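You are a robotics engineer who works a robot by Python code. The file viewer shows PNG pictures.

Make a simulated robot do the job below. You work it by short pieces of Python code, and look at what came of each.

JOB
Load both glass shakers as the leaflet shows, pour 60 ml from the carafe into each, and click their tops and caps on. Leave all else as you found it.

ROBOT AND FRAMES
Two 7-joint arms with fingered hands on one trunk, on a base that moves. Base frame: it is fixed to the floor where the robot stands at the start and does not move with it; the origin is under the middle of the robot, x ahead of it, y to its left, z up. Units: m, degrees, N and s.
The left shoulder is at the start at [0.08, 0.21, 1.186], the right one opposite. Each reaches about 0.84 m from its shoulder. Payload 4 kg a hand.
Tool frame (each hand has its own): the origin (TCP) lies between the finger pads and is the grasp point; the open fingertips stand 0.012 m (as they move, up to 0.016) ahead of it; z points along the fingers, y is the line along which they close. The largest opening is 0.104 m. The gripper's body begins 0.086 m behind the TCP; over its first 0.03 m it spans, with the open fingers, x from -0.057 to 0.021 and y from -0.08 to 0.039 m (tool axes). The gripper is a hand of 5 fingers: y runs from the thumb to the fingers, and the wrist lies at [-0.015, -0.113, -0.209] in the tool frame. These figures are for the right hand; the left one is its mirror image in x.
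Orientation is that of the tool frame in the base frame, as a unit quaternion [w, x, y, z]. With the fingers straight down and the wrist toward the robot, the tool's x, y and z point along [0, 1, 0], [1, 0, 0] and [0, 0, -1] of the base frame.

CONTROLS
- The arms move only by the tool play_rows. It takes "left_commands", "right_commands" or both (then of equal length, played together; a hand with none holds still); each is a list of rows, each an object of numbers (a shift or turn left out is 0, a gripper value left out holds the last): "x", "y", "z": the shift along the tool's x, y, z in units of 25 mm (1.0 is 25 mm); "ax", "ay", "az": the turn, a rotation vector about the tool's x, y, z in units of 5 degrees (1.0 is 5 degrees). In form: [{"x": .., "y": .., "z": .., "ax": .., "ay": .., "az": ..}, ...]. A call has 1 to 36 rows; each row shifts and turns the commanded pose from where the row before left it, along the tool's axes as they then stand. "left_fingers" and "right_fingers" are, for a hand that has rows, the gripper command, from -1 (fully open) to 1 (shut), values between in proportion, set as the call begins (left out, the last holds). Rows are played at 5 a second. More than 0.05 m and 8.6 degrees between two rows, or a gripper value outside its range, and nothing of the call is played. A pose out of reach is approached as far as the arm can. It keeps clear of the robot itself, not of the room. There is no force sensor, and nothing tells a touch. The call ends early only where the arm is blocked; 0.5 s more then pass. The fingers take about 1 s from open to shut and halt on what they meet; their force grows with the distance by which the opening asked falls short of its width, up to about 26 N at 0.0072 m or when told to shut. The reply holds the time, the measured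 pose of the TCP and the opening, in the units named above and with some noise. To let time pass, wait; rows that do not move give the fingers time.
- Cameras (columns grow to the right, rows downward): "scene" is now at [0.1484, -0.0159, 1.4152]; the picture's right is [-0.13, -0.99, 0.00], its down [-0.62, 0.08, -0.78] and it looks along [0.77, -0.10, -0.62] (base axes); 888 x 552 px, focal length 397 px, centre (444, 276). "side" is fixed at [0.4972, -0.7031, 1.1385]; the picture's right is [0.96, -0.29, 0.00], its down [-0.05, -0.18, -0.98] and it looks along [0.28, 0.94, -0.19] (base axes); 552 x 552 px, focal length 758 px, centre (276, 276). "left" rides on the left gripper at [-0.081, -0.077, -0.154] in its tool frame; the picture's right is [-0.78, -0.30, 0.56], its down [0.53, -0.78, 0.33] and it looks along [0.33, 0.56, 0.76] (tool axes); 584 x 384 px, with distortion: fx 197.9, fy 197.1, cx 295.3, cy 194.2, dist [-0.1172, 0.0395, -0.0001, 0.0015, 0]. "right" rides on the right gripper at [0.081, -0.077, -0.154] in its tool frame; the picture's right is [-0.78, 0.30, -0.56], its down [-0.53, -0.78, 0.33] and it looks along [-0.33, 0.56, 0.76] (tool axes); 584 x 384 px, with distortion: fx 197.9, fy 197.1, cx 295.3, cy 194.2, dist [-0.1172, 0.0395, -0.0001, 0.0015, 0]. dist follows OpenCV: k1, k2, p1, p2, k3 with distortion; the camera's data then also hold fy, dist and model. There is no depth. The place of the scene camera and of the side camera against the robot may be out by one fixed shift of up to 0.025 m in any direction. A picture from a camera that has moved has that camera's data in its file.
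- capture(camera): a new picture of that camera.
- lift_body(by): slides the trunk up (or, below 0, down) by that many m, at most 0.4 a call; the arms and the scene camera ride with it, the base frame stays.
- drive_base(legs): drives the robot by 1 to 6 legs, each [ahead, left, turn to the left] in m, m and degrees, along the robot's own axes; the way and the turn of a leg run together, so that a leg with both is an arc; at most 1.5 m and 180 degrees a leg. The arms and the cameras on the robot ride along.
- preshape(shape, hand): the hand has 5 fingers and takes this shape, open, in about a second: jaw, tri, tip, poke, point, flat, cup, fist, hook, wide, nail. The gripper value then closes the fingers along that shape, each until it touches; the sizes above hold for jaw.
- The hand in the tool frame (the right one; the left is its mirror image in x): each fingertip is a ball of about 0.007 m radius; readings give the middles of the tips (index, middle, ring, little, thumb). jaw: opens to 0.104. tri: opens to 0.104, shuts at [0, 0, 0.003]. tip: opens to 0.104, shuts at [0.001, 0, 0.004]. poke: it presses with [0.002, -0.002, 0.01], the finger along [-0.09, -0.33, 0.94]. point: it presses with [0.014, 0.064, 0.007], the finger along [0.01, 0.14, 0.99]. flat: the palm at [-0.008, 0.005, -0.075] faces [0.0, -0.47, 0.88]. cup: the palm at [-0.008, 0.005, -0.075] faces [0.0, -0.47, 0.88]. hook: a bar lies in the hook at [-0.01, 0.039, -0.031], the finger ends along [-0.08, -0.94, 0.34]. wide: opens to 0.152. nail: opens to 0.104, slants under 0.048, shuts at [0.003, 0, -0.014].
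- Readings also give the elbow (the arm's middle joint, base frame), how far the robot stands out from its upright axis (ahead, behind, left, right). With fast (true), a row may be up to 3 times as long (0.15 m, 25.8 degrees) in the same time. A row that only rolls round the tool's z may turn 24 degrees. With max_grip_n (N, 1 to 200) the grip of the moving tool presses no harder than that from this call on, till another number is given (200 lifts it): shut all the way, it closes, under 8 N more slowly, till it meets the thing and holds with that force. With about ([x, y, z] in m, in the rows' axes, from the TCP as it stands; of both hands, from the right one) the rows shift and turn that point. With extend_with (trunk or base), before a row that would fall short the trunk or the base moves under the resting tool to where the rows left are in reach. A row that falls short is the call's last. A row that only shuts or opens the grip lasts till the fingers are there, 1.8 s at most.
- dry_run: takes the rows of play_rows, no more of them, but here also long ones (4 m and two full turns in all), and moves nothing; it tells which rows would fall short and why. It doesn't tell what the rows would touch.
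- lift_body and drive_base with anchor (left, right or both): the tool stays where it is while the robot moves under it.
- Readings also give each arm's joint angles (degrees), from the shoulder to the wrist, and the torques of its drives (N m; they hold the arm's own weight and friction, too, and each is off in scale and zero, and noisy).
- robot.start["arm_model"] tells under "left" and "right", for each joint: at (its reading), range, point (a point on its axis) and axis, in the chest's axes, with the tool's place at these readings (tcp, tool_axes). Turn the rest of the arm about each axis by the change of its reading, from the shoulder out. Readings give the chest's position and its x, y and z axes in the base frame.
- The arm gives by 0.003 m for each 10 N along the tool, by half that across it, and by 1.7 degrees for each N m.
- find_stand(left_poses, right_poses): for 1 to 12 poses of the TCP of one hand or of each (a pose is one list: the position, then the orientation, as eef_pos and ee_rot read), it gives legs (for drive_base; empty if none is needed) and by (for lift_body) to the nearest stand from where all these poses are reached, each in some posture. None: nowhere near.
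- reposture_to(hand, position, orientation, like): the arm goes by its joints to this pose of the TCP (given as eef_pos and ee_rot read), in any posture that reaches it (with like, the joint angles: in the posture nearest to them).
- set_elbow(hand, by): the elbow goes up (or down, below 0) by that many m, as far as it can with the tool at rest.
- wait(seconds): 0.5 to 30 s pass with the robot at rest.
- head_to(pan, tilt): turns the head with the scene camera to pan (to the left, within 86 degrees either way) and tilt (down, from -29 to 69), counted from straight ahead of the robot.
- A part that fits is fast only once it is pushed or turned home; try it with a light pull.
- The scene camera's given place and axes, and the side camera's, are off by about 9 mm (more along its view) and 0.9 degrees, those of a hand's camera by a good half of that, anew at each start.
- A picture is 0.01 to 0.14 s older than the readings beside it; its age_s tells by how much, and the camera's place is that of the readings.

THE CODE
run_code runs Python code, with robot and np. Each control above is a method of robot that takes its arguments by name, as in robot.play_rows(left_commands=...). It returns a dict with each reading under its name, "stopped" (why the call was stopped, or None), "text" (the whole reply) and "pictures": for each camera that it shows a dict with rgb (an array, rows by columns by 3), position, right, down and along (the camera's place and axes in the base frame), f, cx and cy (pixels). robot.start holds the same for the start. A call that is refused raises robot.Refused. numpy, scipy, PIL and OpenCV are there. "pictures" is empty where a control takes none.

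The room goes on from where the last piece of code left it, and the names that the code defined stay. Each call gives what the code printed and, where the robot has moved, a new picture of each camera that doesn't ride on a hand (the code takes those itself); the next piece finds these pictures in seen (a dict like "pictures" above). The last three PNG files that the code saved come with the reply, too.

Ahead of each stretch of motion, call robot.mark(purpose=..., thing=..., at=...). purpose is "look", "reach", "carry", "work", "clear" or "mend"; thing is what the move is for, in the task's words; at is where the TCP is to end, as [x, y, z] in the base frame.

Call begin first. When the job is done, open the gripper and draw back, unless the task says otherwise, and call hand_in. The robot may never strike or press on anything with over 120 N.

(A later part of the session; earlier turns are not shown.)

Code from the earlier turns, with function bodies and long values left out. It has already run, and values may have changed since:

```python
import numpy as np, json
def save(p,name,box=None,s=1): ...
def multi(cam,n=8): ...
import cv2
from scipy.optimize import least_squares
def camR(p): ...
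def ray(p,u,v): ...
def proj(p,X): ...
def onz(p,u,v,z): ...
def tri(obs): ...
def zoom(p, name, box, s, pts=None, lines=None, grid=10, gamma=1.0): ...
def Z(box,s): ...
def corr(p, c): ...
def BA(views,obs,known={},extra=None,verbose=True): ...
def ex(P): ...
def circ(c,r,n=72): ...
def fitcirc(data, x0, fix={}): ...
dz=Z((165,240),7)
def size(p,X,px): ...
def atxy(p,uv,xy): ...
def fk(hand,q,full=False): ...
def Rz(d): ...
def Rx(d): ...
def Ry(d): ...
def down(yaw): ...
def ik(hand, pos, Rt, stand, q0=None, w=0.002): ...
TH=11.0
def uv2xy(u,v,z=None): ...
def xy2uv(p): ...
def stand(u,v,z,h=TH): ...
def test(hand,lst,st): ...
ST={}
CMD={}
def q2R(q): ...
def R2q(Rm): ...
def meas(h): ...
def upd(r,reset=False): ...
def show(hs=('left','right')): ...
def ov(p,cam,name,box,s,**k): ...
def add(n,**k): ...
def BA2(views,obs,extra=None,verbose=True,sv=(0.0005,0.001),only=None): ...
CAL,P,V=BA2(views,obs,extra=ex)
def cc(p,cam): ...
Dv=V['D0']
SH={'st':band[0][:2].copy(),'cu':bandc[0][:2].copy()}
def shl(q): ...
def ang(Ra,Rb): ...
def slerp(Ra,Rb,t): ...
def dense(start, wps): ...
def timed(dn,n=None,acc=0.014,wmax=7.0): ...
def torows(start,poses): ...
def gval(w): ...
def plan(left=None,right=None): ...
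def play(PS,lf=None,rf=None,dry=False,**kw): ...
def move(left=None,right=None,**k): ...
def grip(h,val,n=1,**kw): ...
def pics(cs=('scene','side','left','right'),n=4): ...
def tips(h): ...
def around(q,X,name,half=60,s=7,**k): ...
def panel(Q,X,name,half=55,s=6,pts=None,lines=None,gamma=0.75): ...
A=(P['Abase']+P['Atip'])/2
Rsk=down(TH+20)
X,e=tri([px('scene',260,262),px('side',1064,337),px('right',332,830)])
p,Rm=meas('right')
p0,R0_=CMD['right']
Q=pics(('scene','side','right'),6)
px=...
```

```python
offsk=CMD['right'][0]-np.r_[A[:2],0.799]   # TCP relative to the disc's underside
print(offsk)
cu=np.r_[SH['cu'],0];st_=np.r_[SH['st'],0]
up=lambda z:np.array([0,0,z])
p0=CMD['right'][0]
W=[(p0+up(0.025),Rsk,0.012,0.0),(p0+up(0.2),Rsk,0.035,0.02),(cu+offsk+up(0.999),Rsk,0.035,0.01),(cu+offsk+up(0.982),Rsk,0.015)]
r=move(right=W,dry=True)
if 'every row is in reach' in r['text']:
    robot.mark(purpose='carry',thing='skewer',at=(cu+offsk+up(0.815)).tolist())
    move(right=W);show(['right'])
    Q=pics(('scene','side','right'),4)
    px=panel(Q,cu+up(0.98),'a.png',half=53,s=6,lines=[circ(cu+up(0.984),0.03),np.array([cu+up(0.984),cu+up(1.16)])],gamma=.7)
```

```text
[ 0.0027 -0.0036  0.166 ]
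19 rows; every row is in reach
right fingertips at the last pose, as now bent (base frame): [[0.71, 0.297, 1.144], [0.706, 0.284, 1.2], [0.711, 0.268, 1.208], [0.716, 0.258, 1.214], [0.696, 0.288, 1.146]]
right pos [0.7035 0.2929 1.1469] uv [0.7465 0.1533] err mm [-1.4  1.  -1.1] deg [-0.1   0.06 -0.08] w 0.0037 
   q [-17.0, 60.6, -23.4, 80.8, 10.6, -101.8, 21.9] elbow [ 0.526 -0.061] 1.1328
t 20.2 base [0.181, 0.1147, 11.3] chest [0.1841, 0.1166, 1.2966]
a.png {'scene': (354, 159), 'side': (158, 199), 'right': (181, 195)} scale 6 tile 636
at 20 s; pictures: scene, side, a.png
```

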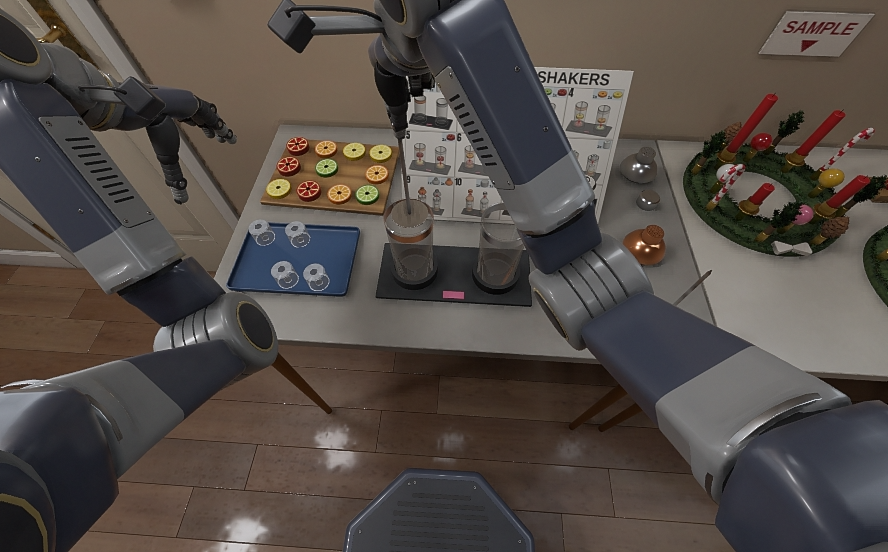

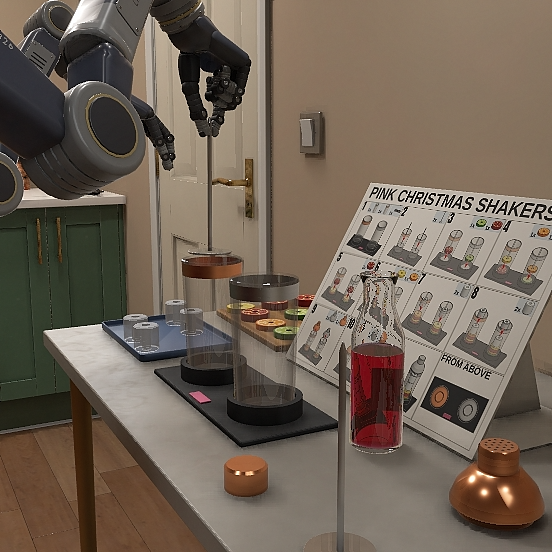

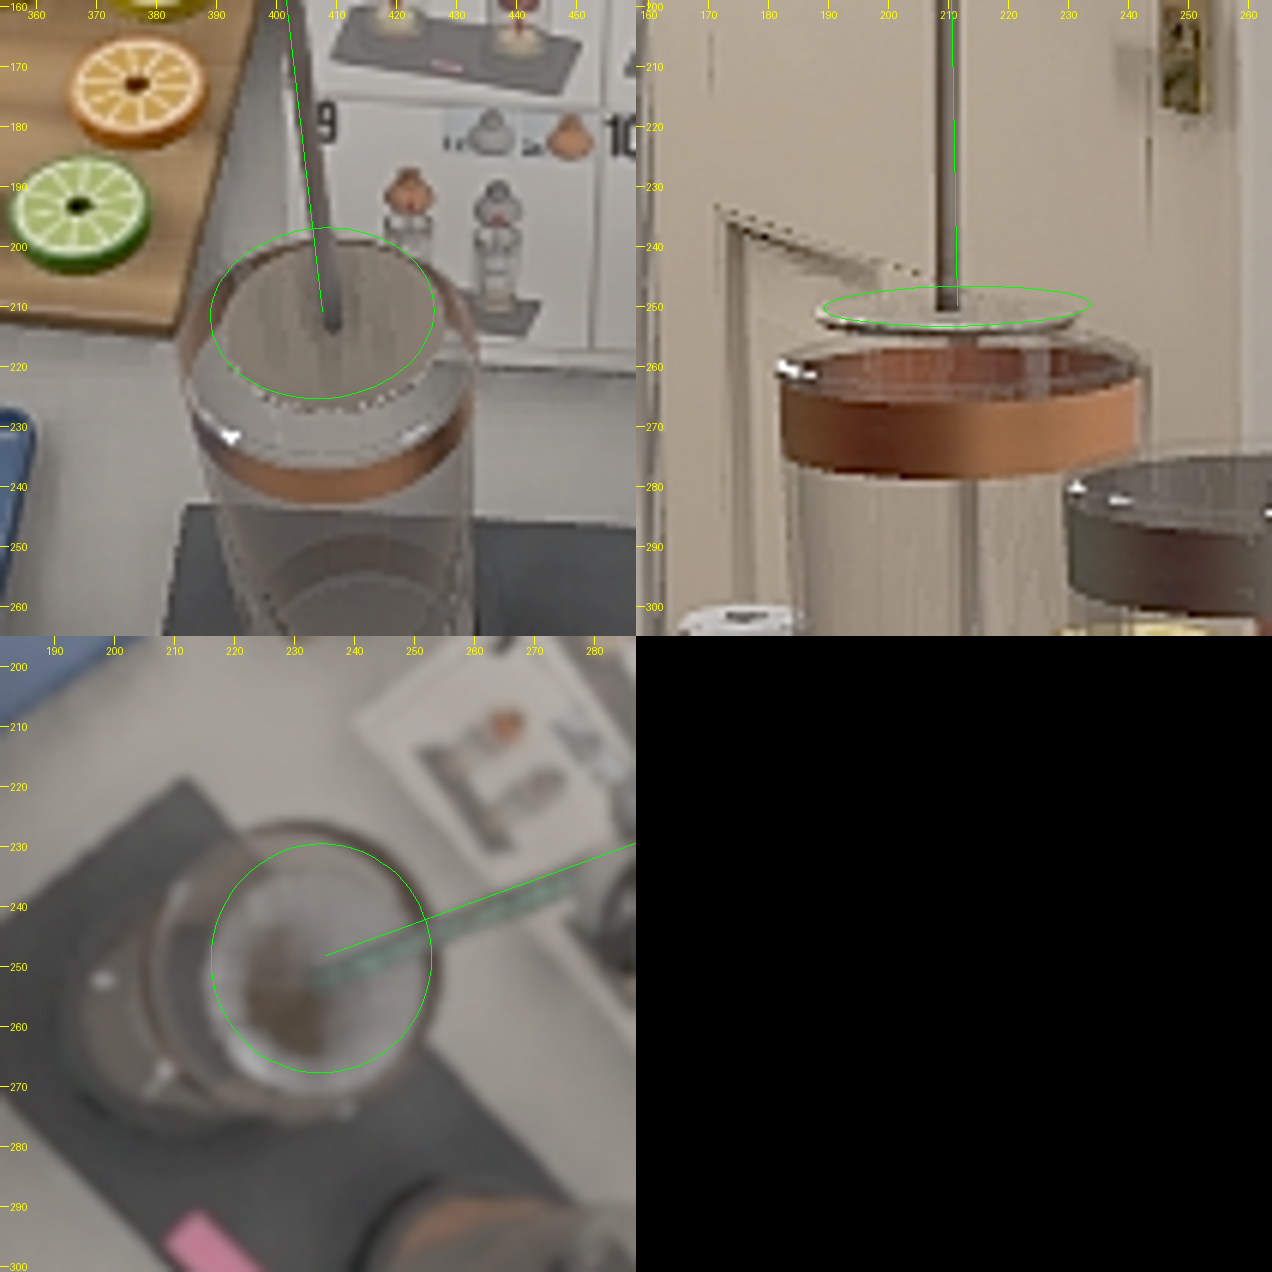

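```python
def reloc(q,ref,pts,win=9,search=5,minc=0.93,verbose=False):
    # correct q's position using templates of static points from ref (nearly the same viewpoint)
    g0=cv2.cvtColor(ref['rgb'],cv2.COLOR_RGB2GRAY).astype(np.float32);g1=cv2.cvtColor(q['rgb'],cv2.COLOR_RGB2GRAY).astype(np.float32)
    Xs=[];uvs=[]
    for X in pts:
        a=proj(ref,X)[0];b=proj(q,X)[0]
        if not(20<a[0]<g0.shape[1]-20 and 20<a[1]<g0.shape[0]-20):continue
        t=cv2.getRectSubPix(g0,(2*win+1,)*2,(float(a[0]-.5),float(a[1]-.5)));s=cv2.getRectSubPix(g1,(2*(win+search)+1,)*2,(float(b[0]-.5),float(b[1]-.5)))
        m=cv2.matchTemplate(s,t,cv2.TM_CCOEFF_NORMED);j,i=np.unravel_index(m.argmax(),m.shape)
        if m.max()<minc or min(i,j)==0 or max(i,j)==2*search:continue
        dx=0.5*(m[j,i-1]-m[j,i+1])/(m[j,i-1]-2*m[j,i]+m[j,i+1]);dy=0.5*(m[j-1,i]-m[j+1,i])/(m[j-1,i]-2*m[j,i]+m[j+1,i])
        Xs.append(X);uvs.append(b+[i+dx-search,j+dy-search])
    if len(Xs)<3:print('reloc failed',len(Xs));return q
    Xs=np.array(Xs);uvs=np.array(uvs)
    s=least_squares(lambda c:np.r_[(proj(corr(q,c),Xs)-uvs).ravel()/0.15,c[:3]/0.0015,c[3:]/0.001],np.zeros(6),loss='soft_l1',x_scale=0.001)
    if verbose:print('reloc',len(Xs),np.round(s.x[:3]*1000,1),np.round(np.degrees(s.x[3:]),2))
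    return corr(q,s.x)
STATIC=['matFR','matBR','matFL','matBL','leafBR','leafBL','leafTL','leafTR','pink','i3lime','i3red','i5red','i6or','boardFR','boardBR','boardFL','limeB','orangeB','stop','scap','ctop','cap']
REF={'scene':V['S1']}
def pics(cs=('scene','side','left','right'),n=4):
    Q={c:cc(multi(c,n),c) for c in cs}
    if 'scene' in Q:Q['scene']=reloc(Q['scene'],REF['scene'],[P[k] for k in STATIC])
    return Q
Q['scene']=reloc(Q['scene'],REF['scene'],[P[k] for k in STATIC],verbose=True)
X,e=tri([px('scene',333,328),px('side',947,310)]);print(X,e,X-cu)
X2,e=tri([px('scene',296,20),px('side',943,0)]);print(X2,e,X2-cu)
print('floor?',atxy(Dv,dz(700,1092),SH['st']+0.033*np.array([.27,.96])),atxy(Dv,dz(700,1301),SH['st']-0.0458*np.array([.27,.96])))
```

```text
reloc 10 [ 0.4  0.  -0.1] [-0.01 -0.01 -0.02]
[0.6983 0.2909 0.9835] [0.0006 0.0006] [-0.0038 -0.0046  0.9835]
[0.7103 0.3012 1.0611] [0.0123 0.0123] [0.0081 0.0057 1.0611]
floor? [0.741  0.1695 0.8153] [0.7197 0.0939 0.8072]
at 20 s; pictures: none, as the robot has not moved
```

```python
px2=panel(Q,cu+up(1.12),'a.png',half=53,s=6,lines=[np.array([X,np.r_[X[:2],1.16]])],pts=tips('right')[[0,4]],gamma=.7)
```

```text
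a.png {'scene': (346, 89), 'side': (156, 95), 'right': (224, 180)} scale 6 tile 636
at 20 s; pictures: a.png
```

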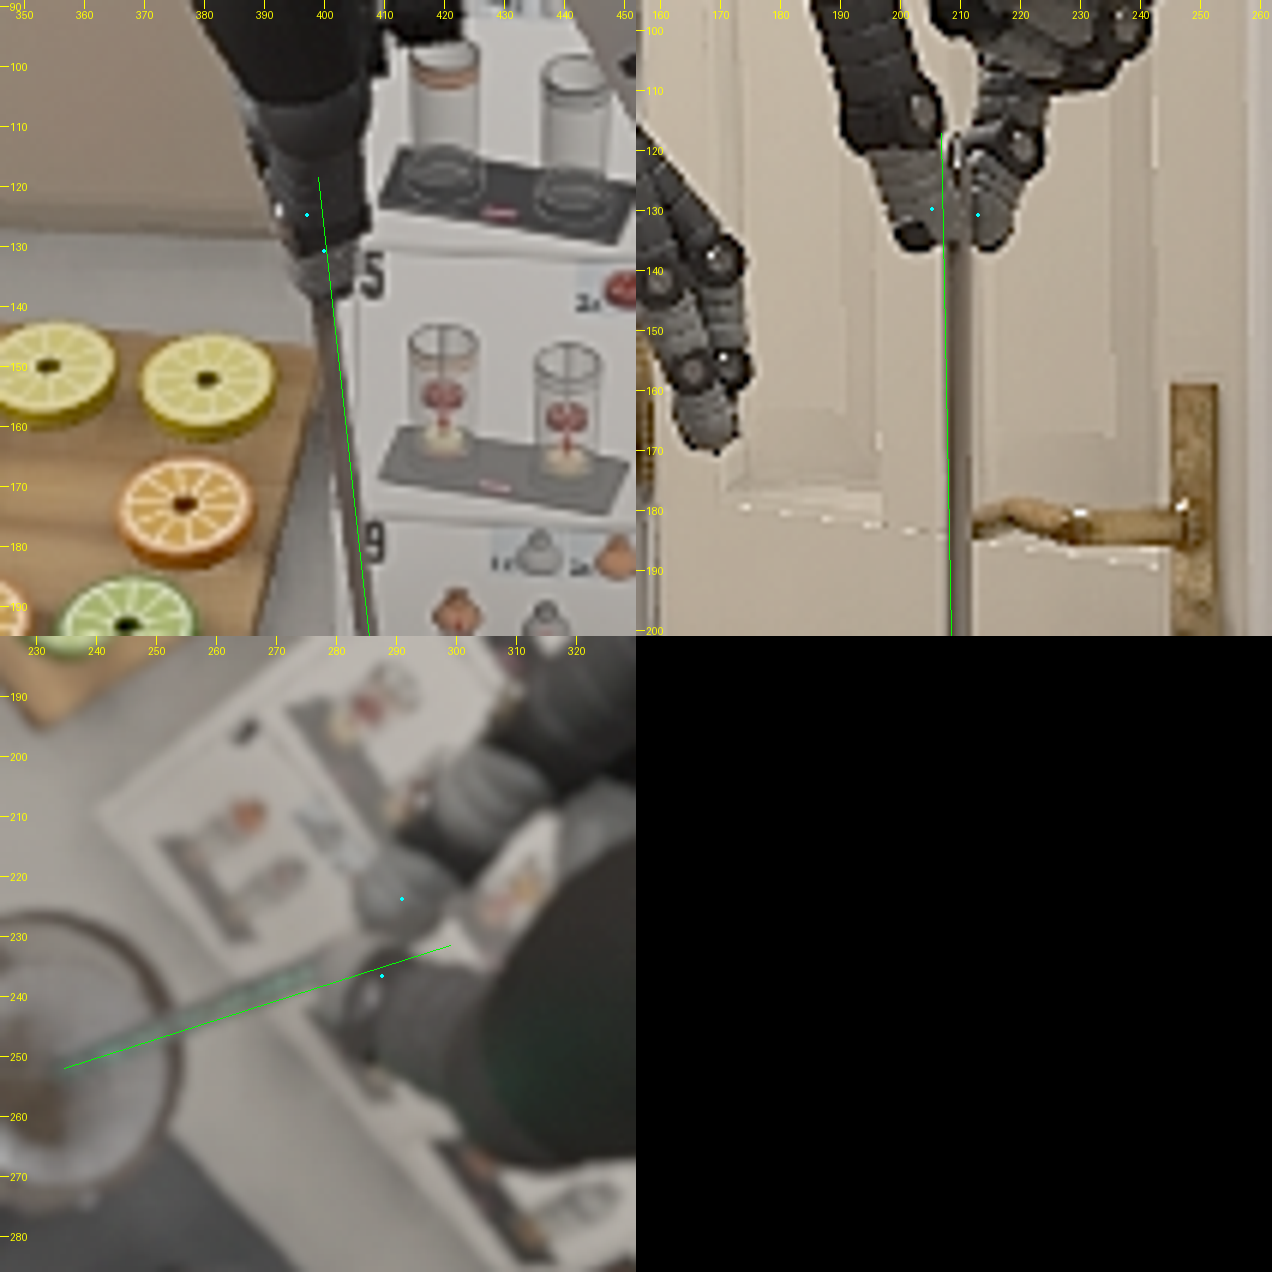

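```python
p0=CMD['right'][0]+[0.0036,0.0043,0]
robot.mark(purpose='carry',thing='skewer',at=(p0-up(0.166)).tolist())
move(right=[(p0-up(0.004),Rsk,0.01,0.003),(p0-up(0.14),Rsk,0.025,0.0),(p0-up(0.166),Rsk,0.01)]);show(['right'])
Q=pics(('scene','side','right'),4)
px=panel(Q,cu+up(0.82),'a.png',half=45,s=7,lines=[circ(cu+up(0.817),0.03),np.array([cu+up(0.817),cu+up(0.995)])],gamma=.6)
```

```text
right pos [0.7061 0.2977 0.9808] uv [0.7499 0.1575] err mm [-2.4  1.5 -1.2] deg [-0.1   0.06 -0.08] w 0.0039 
   q [-14.5, 41.3, -28.6, 76.6, 4.6, -79.1, 23.8] elbow [ 0.462 -0.094] 1.057
t 22.9 base [0.181, 0.1147, 11.3] chest [0.1829, 0.1159, 1.2943]
a.png {'scene': (369, 221), 'side': (168, 321), 'right': (190, 207)} scale 7 tile 630
at 23 s; pictures: scene, side, a.png
```

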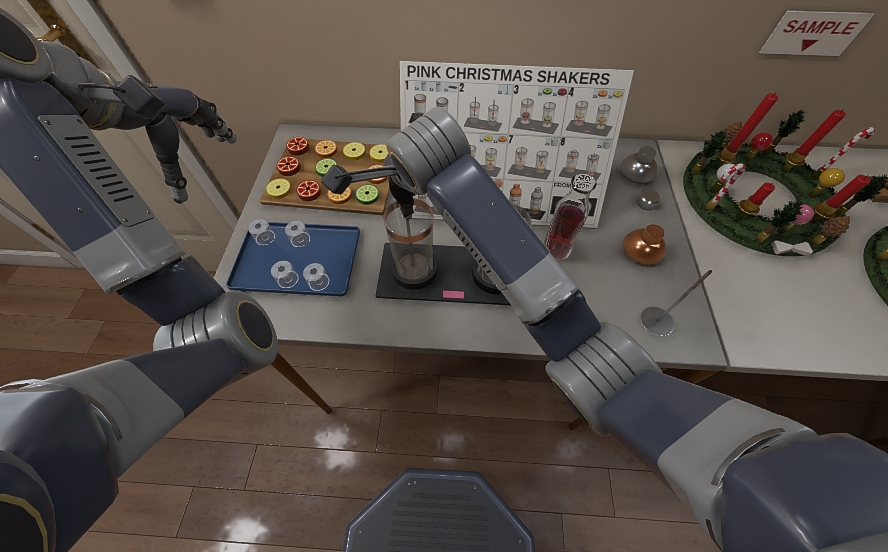

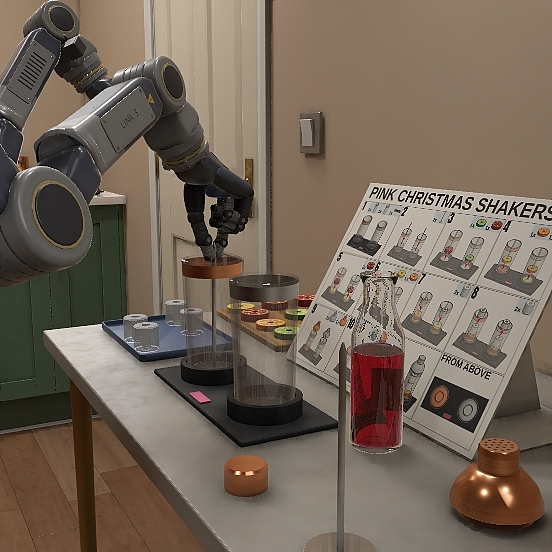

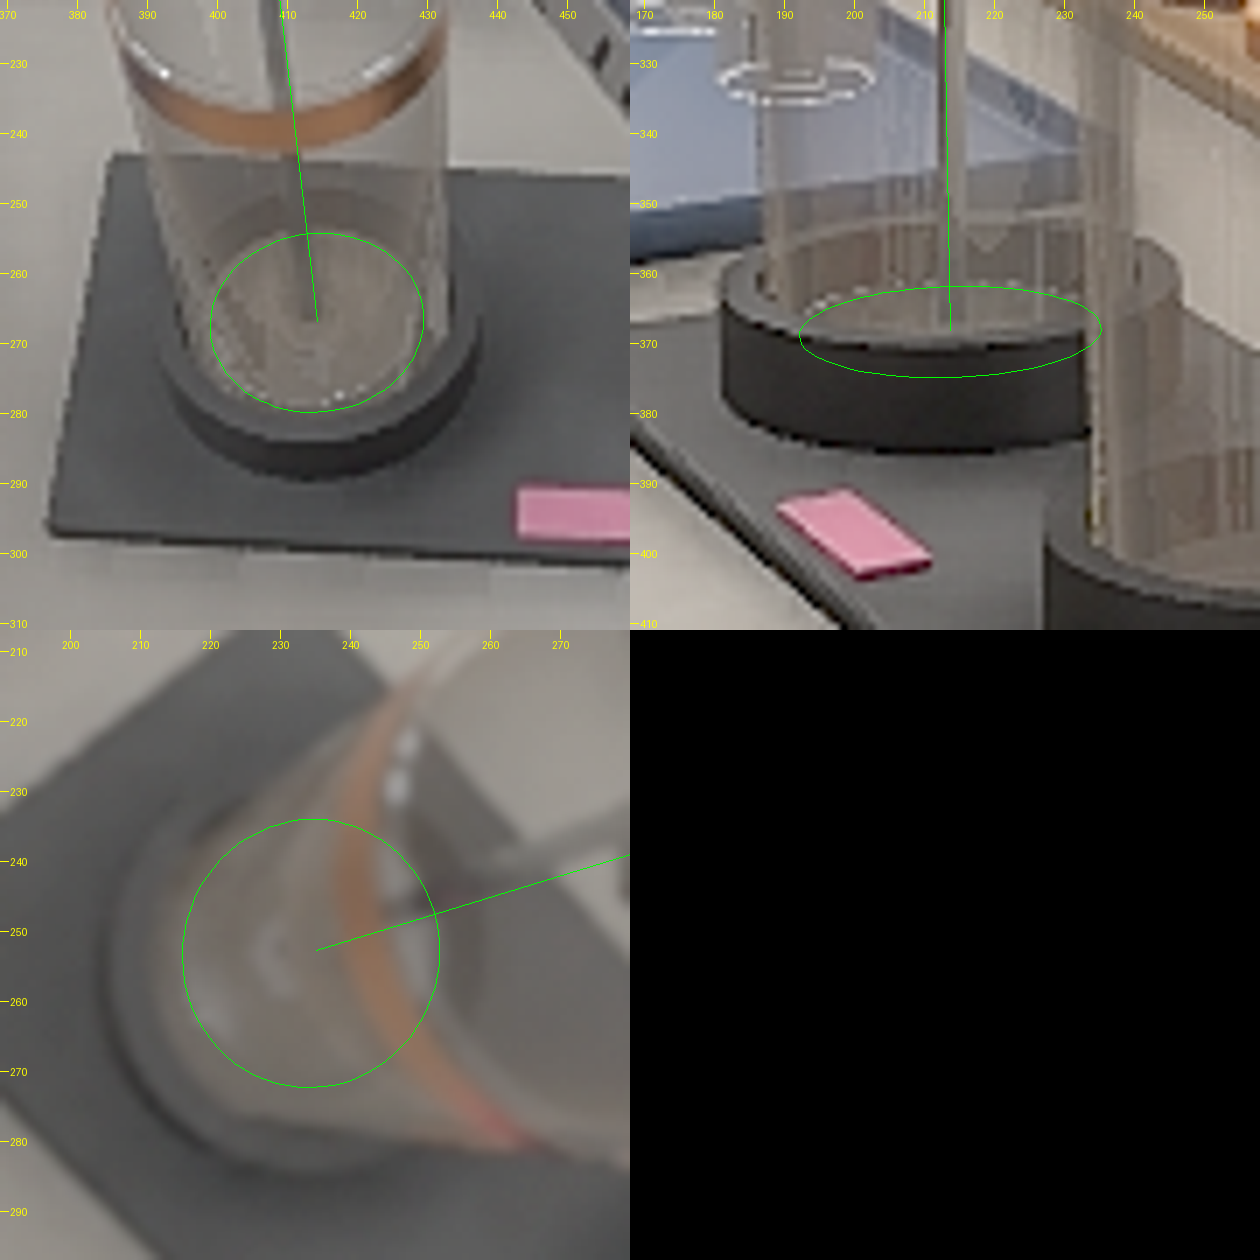

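```python
robot.mark(purpose='clear',thing='skewer',at=(CMD['right'][0]+up(0.05)).tolist())
grip('right',gval(0.026))
B=(P['Bbase']+P['Btip'])/2
pB=np.r_[B[:2],0.799]+offsk+[-0.0005,0.0005,0]
robot.mark(purpose='reach',thing='second skewer',at=pB.tolist())
p0=CMD['right'][0]
move(right=[(p0+up(0.065),Rsk,0.025,0.03),(pB+up(0.08),Rsk,0.04,0.04),(pB,Rsk,0.015)]);show(['right'])
Q=pics(('scene','side','right'),8)
px=panel(Q,np.r_[B[:2],0.965],'a.png',half=32,s=10,pts=np.r_[tips('right')[[0,4]],[P['Btip']],[np.r_[B[:2],0.96]]],gamma=.6)
print(ST['right_fingertips'])
```

```text
right pos [ 0.7121 -0.1753  0.9646] uv [ 0.6656 -0.308 ] err mm [ 0.8  0.2 -0.4] deg [-0.04  0.16 -0.08] w 0.0271 
   q [43.0, 24.6, -4.2, 93.8, 32.7, -95.4, -48.3] elbow [ 0.359 -0.202] 1.015
t 29.3 base [0.181, 0.1147, 11.3] chest [0.1839, 0.1144, 1.2959]
a.png {'scene': (674, 242), 'side': (310, 327), 'right': (259, 198)} scale 10 tile 640
[[-0.0002, 0.0191, 0.0041], [-0.0082, -0.0037, -0.0468], [-0.0243, -0.0067, -0.0549], [-0.0367, -0.009, -0.0623], [0.0, -0.0209, 0.0026]]
at 29 s; pictures: scene, side, a.png
```

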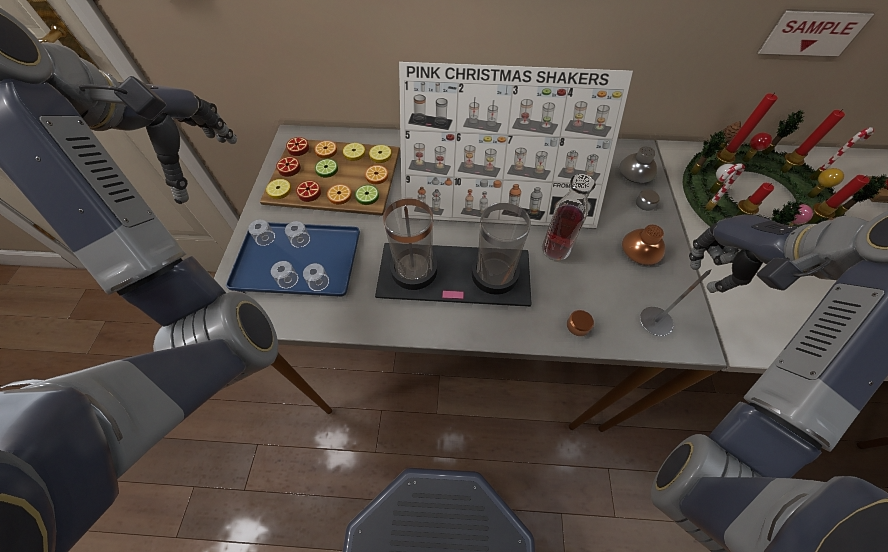

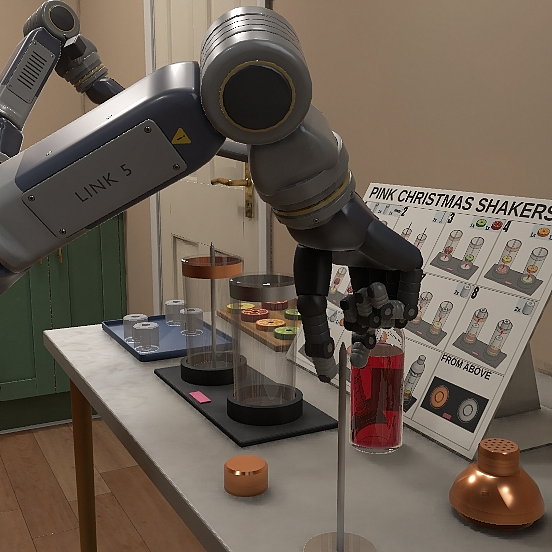

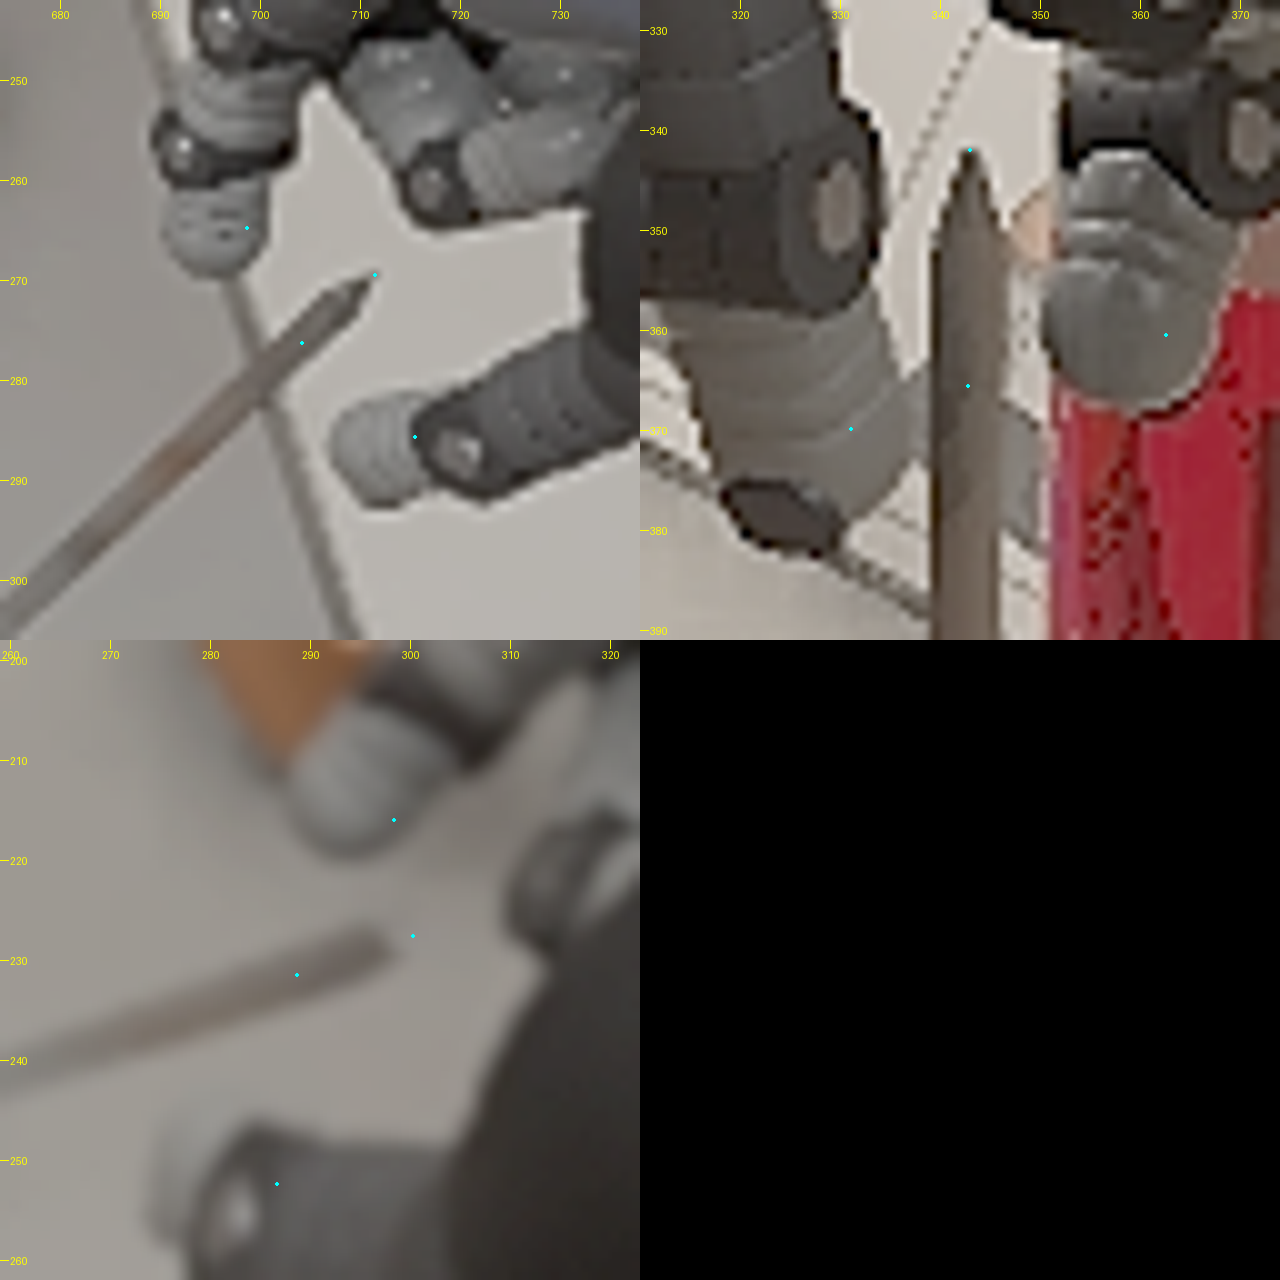

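```python
Xi,e=tri([px('scene',215,225),px('side',1133,327),px('right',356,793)]);Xt,e2=tri([px('scene',385,450),px('side',815,445)]);p,Rm=CMD['right']
print('index',Rm.T@(Xi-p),e,'thumb',Rm.T@(Xt-p),e2,'rod',Rm.T@(np.r_[B[:2],0.96]-p))
dx=(Rm.T@(np.r_[B[:2],0.96]-(Xi+Xt)/2))[0];print(dx)
if abs(dx)>0.0008: move(right=[(p+Rm@[dx,0,0],Rm,0.01)])
grip('right',1.0,max_grip_n=7.5);show(['right'])
if ST['right_grip_width']>0.003:
    p0=CMD['right'][0];off2=p0-np.r_[B[:2],0.799]+[0.0025,0.003,0]
    robot.mark(purpose='carry',thing='second skewer',at=(st_+off2+up(0.815)).tolist())
    W=[(p0+up(0.025),Rsk,0.012,0.0),(p0+up(0.2)+[0.01,0.03,0],Rsk,0.035,0.03),(st_+off2+up(0.999),Rsk,0.035,0.01),(st_+off2+up(0.982),Rsk,0.015)]
    r=move(right=W,dry=True)
    if 'every row is in reach' in r['text']:
        move(right=W);show(['right'])
        Q=pics(('scene','side','right'),4)
        px=panel(Q,st_+up(0.98),'a.png',half=53,s=6,lines=[circ(st_+up(0.984),0.03),np.array([st_+up(0.984),st_+up(1.16)])],gamma=.7)
```

```text
index [0.0039 0.0213 0.0052] [0.0007 0.0001 0.0008] thumb [ 0.0035 -0.02    0.0051] [0.0001 0.0001] rod [ 0.0038 -0.0003  0.005 ]
0.00013619474757825336
right pos [ 0.7121 -0.1755  0.9644] uv [ 0.6655 -0.3082] err mm [ 0.8 -0.  -0.6] deg [-0.04  0.16 -0.08] w 0.0037 
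   q [43.0, 24.6, -4.2, 93.8, 32.7, -95.4, -48.3] elbow [ 0.359 -0.202] 1.015
t 31.2 base [0.181, 0.1147, 11.3] chest [0.184, 0.1144, 1.2959]
19 rows; every row is in reach
right fingertips at the last pose, as now bent (base frame): [[0.74, 0.145, 1.144], [0.737, 0.131, 1.201], [0.742, 0.114, 1.209], [0.746, 0.105, 1.215], [0.728, 0.135, 1.145]]
right pos [0.7355 0.1391 1.1484] uv [ 0.7485 -0.0038] err mm [-0.8  1.2  0.4] deg [-0.1   0.06 -0.08] w 0.0029 
   q [21.9, 64.9, -46.8, 95.0, 41.6, -97.9, 24.2] elbow [ 0.523 -0.24 ] 1.1557
t 36.3 base [0.181, 0.1147, 11.3] chest [0.1836, 0.1164, 1.2965]
a.png {'scene': (453, 164), 'side': (210, 218), 'right': (180, 199)} scale 6 tile 636
at 36 s; pictures: scene, side, a.png
```

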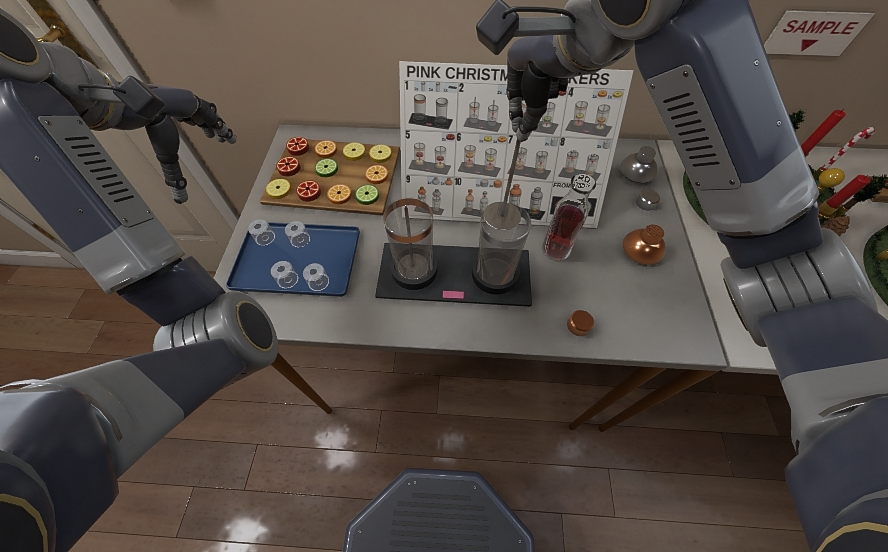

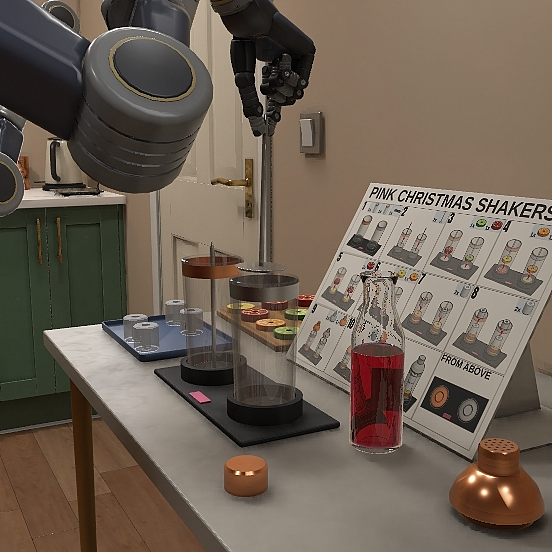

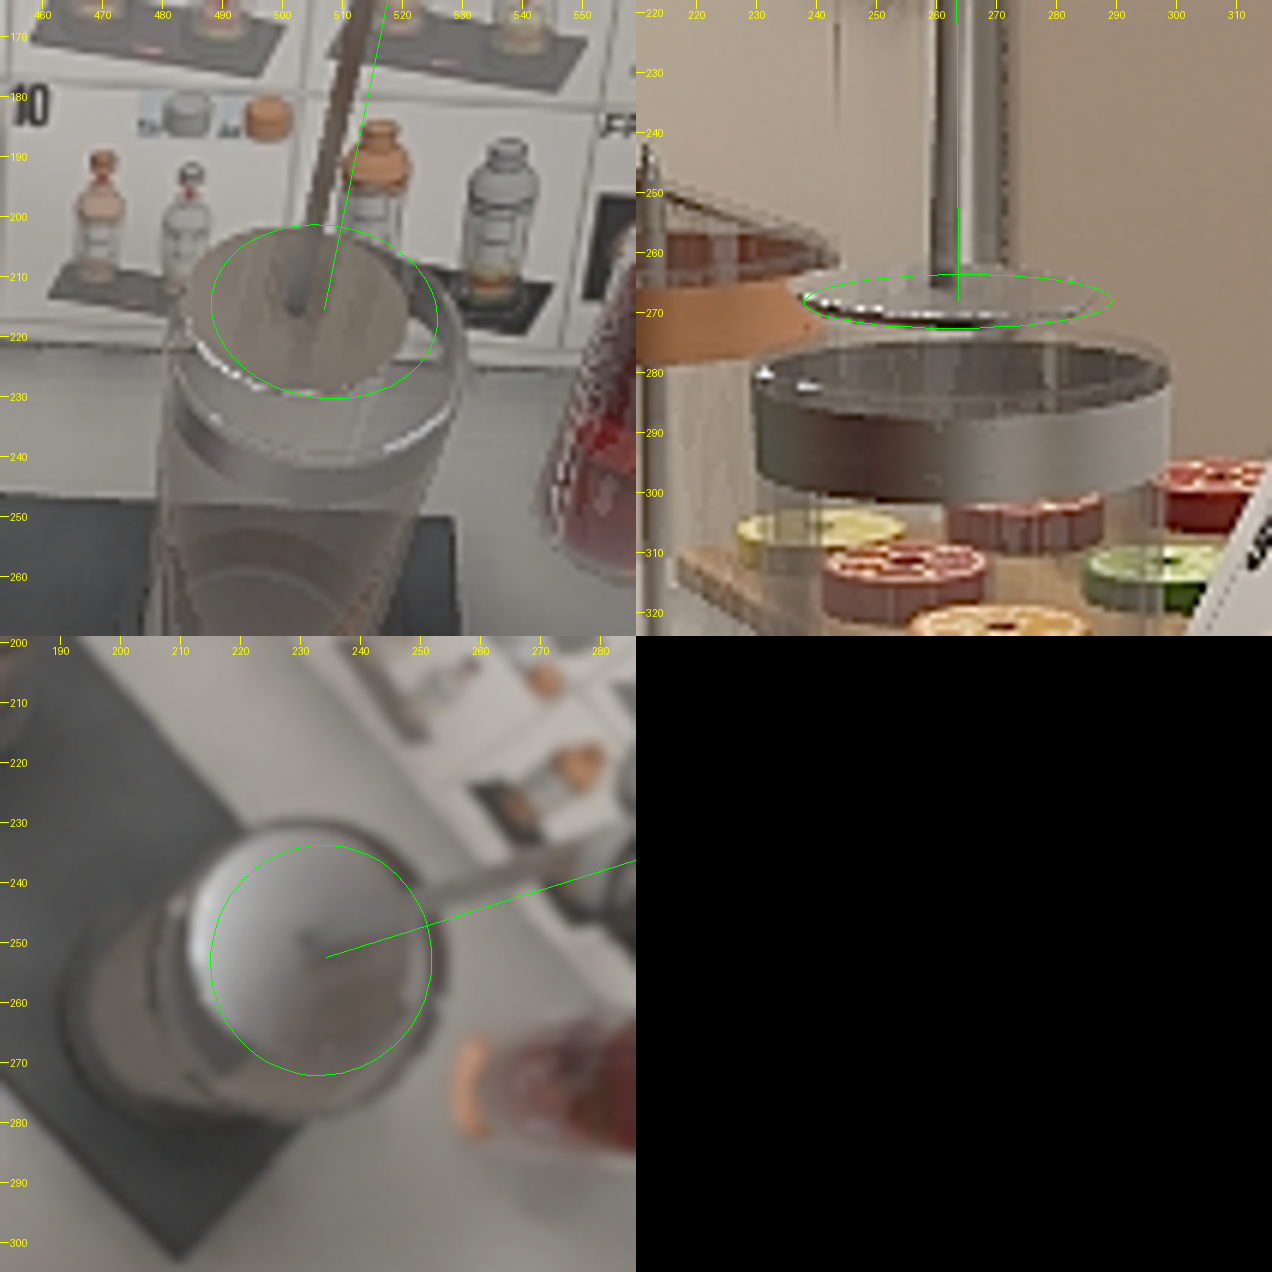

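```python
X,e=tri([px('scene',295,311),px('side',944,291),px('right',306,938)]);print(X,e,X-st_)
p0=CMD['right'][0]+np.r_[(st_-X)[:2],0];dz_=X[2]-0.8172
robot.mark(purpose='carry',thing='second skewer',at=(p0-up(dz_)).tolist())
move(right=[(p0-up(0.003),Rsk,0.01,0.002),(p0-up(0.14),Rsk,0.025,0.0),(p0-up(dz_),Rsk,0.01)]);show(['right'])
Q=pics(('scene','side','right'),4)
px=panel(Q,st_+up(0.82),'a.png',half=45,s=7,lines=[circ(st_+up(0.817),0.03),np.array([st_+up(0.817),st_+up(0.995)])],gamma=.6)
```

```text
[0.7299 0.1453 0.9843] [0.0007 0.0009 0.0002] [-0.0017  0.0073  0.9843]
right pos [0.7373 0.1324 0.9817] uv [ 0.749  -0.0107] err mm [-0.7  1.8  0.8] deg [-0.06 -0.1  -0.08] w 0.0023 
   q [30.7, 41.8, -60.0, 93.2, 26.9, -76.6, 17.7] elbow [ 0.44  -0.245] 1.064
t 38.8 base [0.181, 0.1147, 11.3] chest [0.1842, 0.1161, 1.2964]
a.png {'scene': (450, 225), 'side': (219, 356), 'right': (187, 203)} scale 7 tile 630
at 39 s; pictures: scene, side, a.png
```

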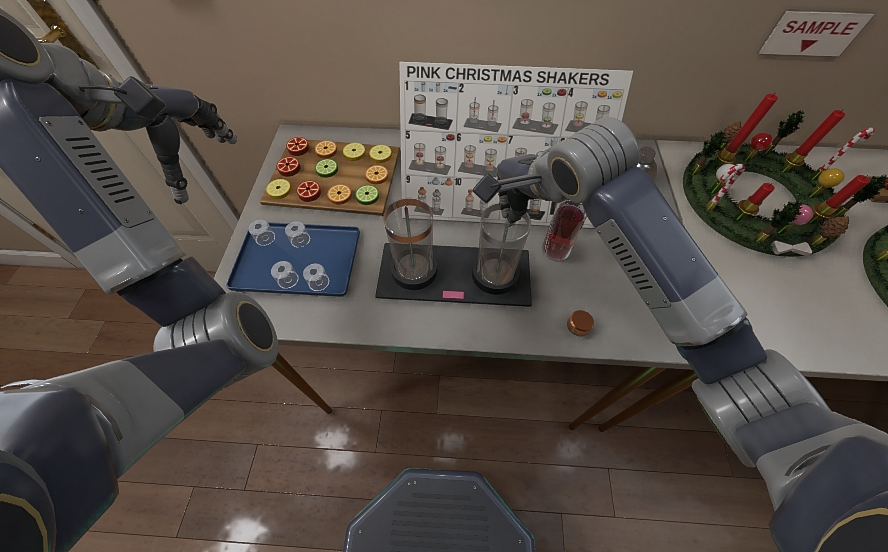

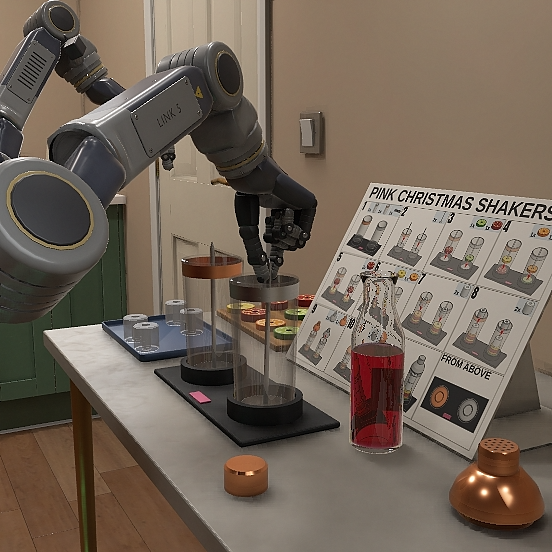

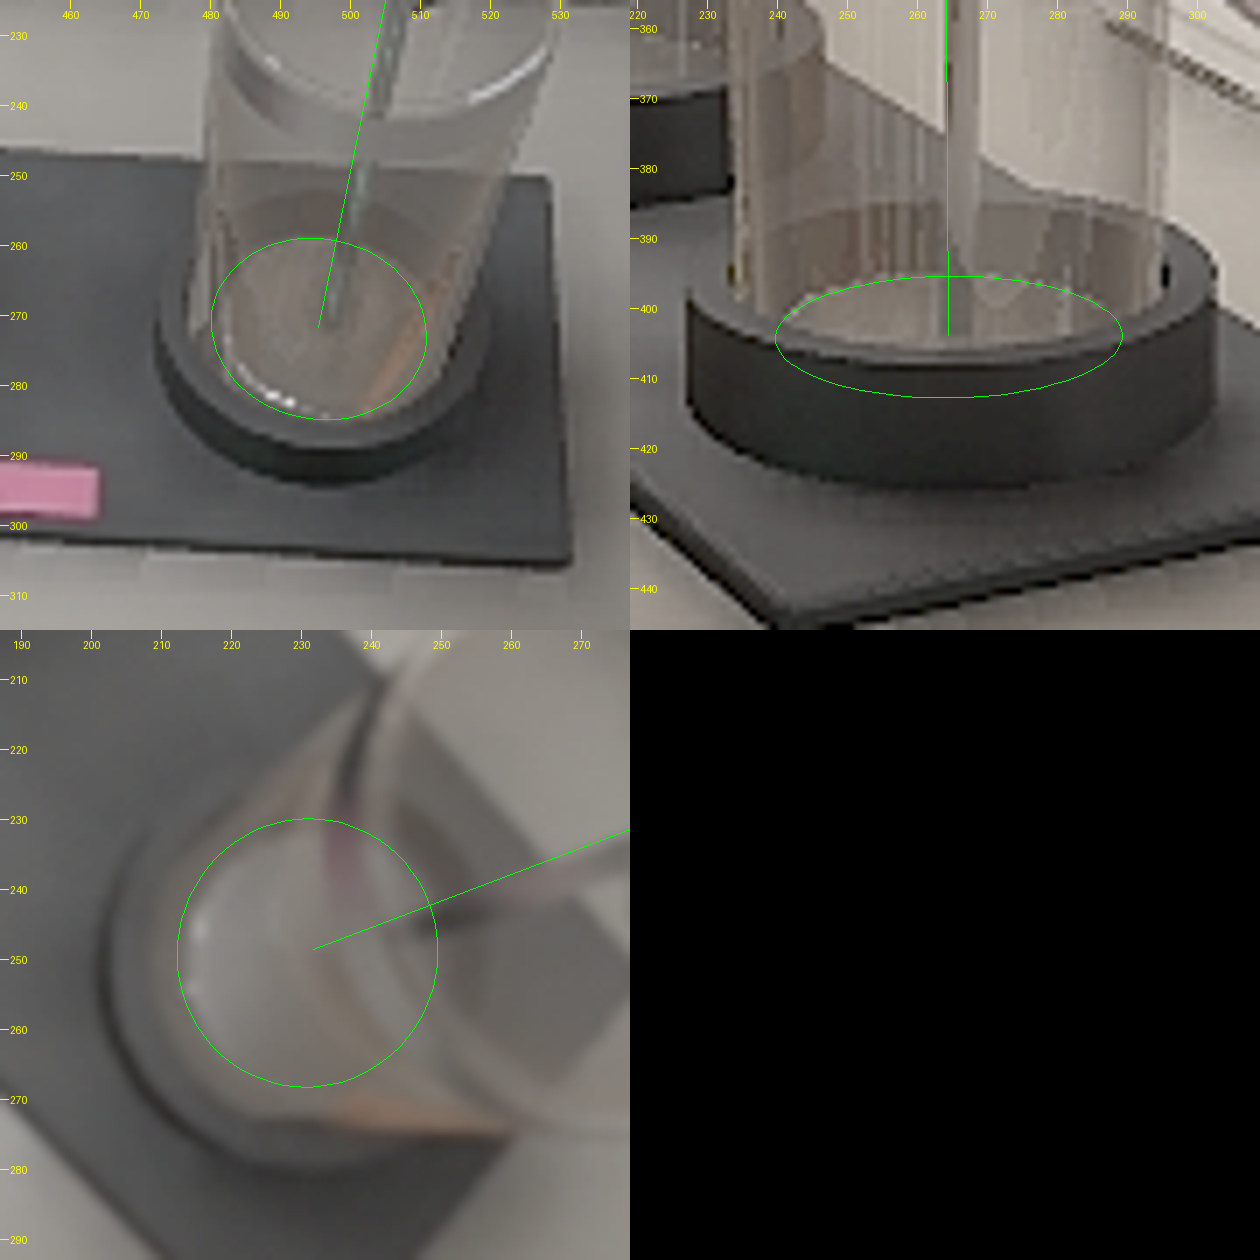

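```python
park=uv2xy(0.70,-0.27,1.21)
robot.mark(purpose='clear',thing='second skewer',at=park.tolist())
grip('right',gval(0.026))
p0=CMD['right'][0]
W=[(p0+up(0.07),Rsk,0.025,0.03),(park,down(TH+25)@Rx(-12),0.04)]
print(down(TH+25)@Rx(-12))
r=move(right=W,dry=True)
if 'every row is in reach' in r['text']:
    move(right=W);show()
Q=pics(('scene','side','left'),8);Qs1=Q
px=panel({k:Q[k] for k in Q},cu+up(0.985),'a.png',half=32,s=10,lines=[np.array([cu+up(0.817),cu+up(0.995)])],gamma=.7)
pxb=panel({k:Q[k] for k in Q},st_+up(0.985),'b.png',half=32,s=10,lines=[np.array([st_+up(0.817),st_+up(0.995)])],gamma=.7)
```

```text
[[-0.5878  0.7913  0.1682]
 [ 0.809   0.5749  0.1222]
 [ 0.      0.2079 -0.9781]]
14 rows; every row is in reach
right fingertips at the last pose, as now bent (base frame): [[0.754, -0.118, 1.211], [0.731, -0.146, 1.257], [0.737, -0.161, 1.264], [0.742, -0.172, 1.271], [0.721, -0.142, 1.203]]
left pos [0.6266 0.5503 1.0917] uv [0.7201 0.4206] err mm [-0.   0.6  1.7] deg [ 0.41 -0.08  0.21] w 0.1039 
   q [11.2, 44.6, 20.1, 96.7, 9.2, -109.4, -34.7] elbow [0.469 0.322] 1.0683
right pos [ 0.7362 -0.1292  1.2081] uv [ 0.698  -0.2673] err mm [-2.5  2.3 -1.9] deg [-0.24  0.07 -0.18] w 0.0259 
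   q [60.3, 61.6, -29.4, 97.5, 68.7, -98.7, -14.8] elbow [ 0.4   -0.358] 1.1369
t 44.2 base [0.181, 0.1147, 11.3] chest [0.1845, 0.1158, 1.2961]
a.png {'scene': (374, 177), 'side': (179, 217), 'left': (458, 61)} scale 10 tile 640
b.png {'scene': (474, 182), 'side': (231, 235), 'left': (520, 0)} scale 10 tile 640
at 44 s; pictures: scene, side, a.png, b.png
```

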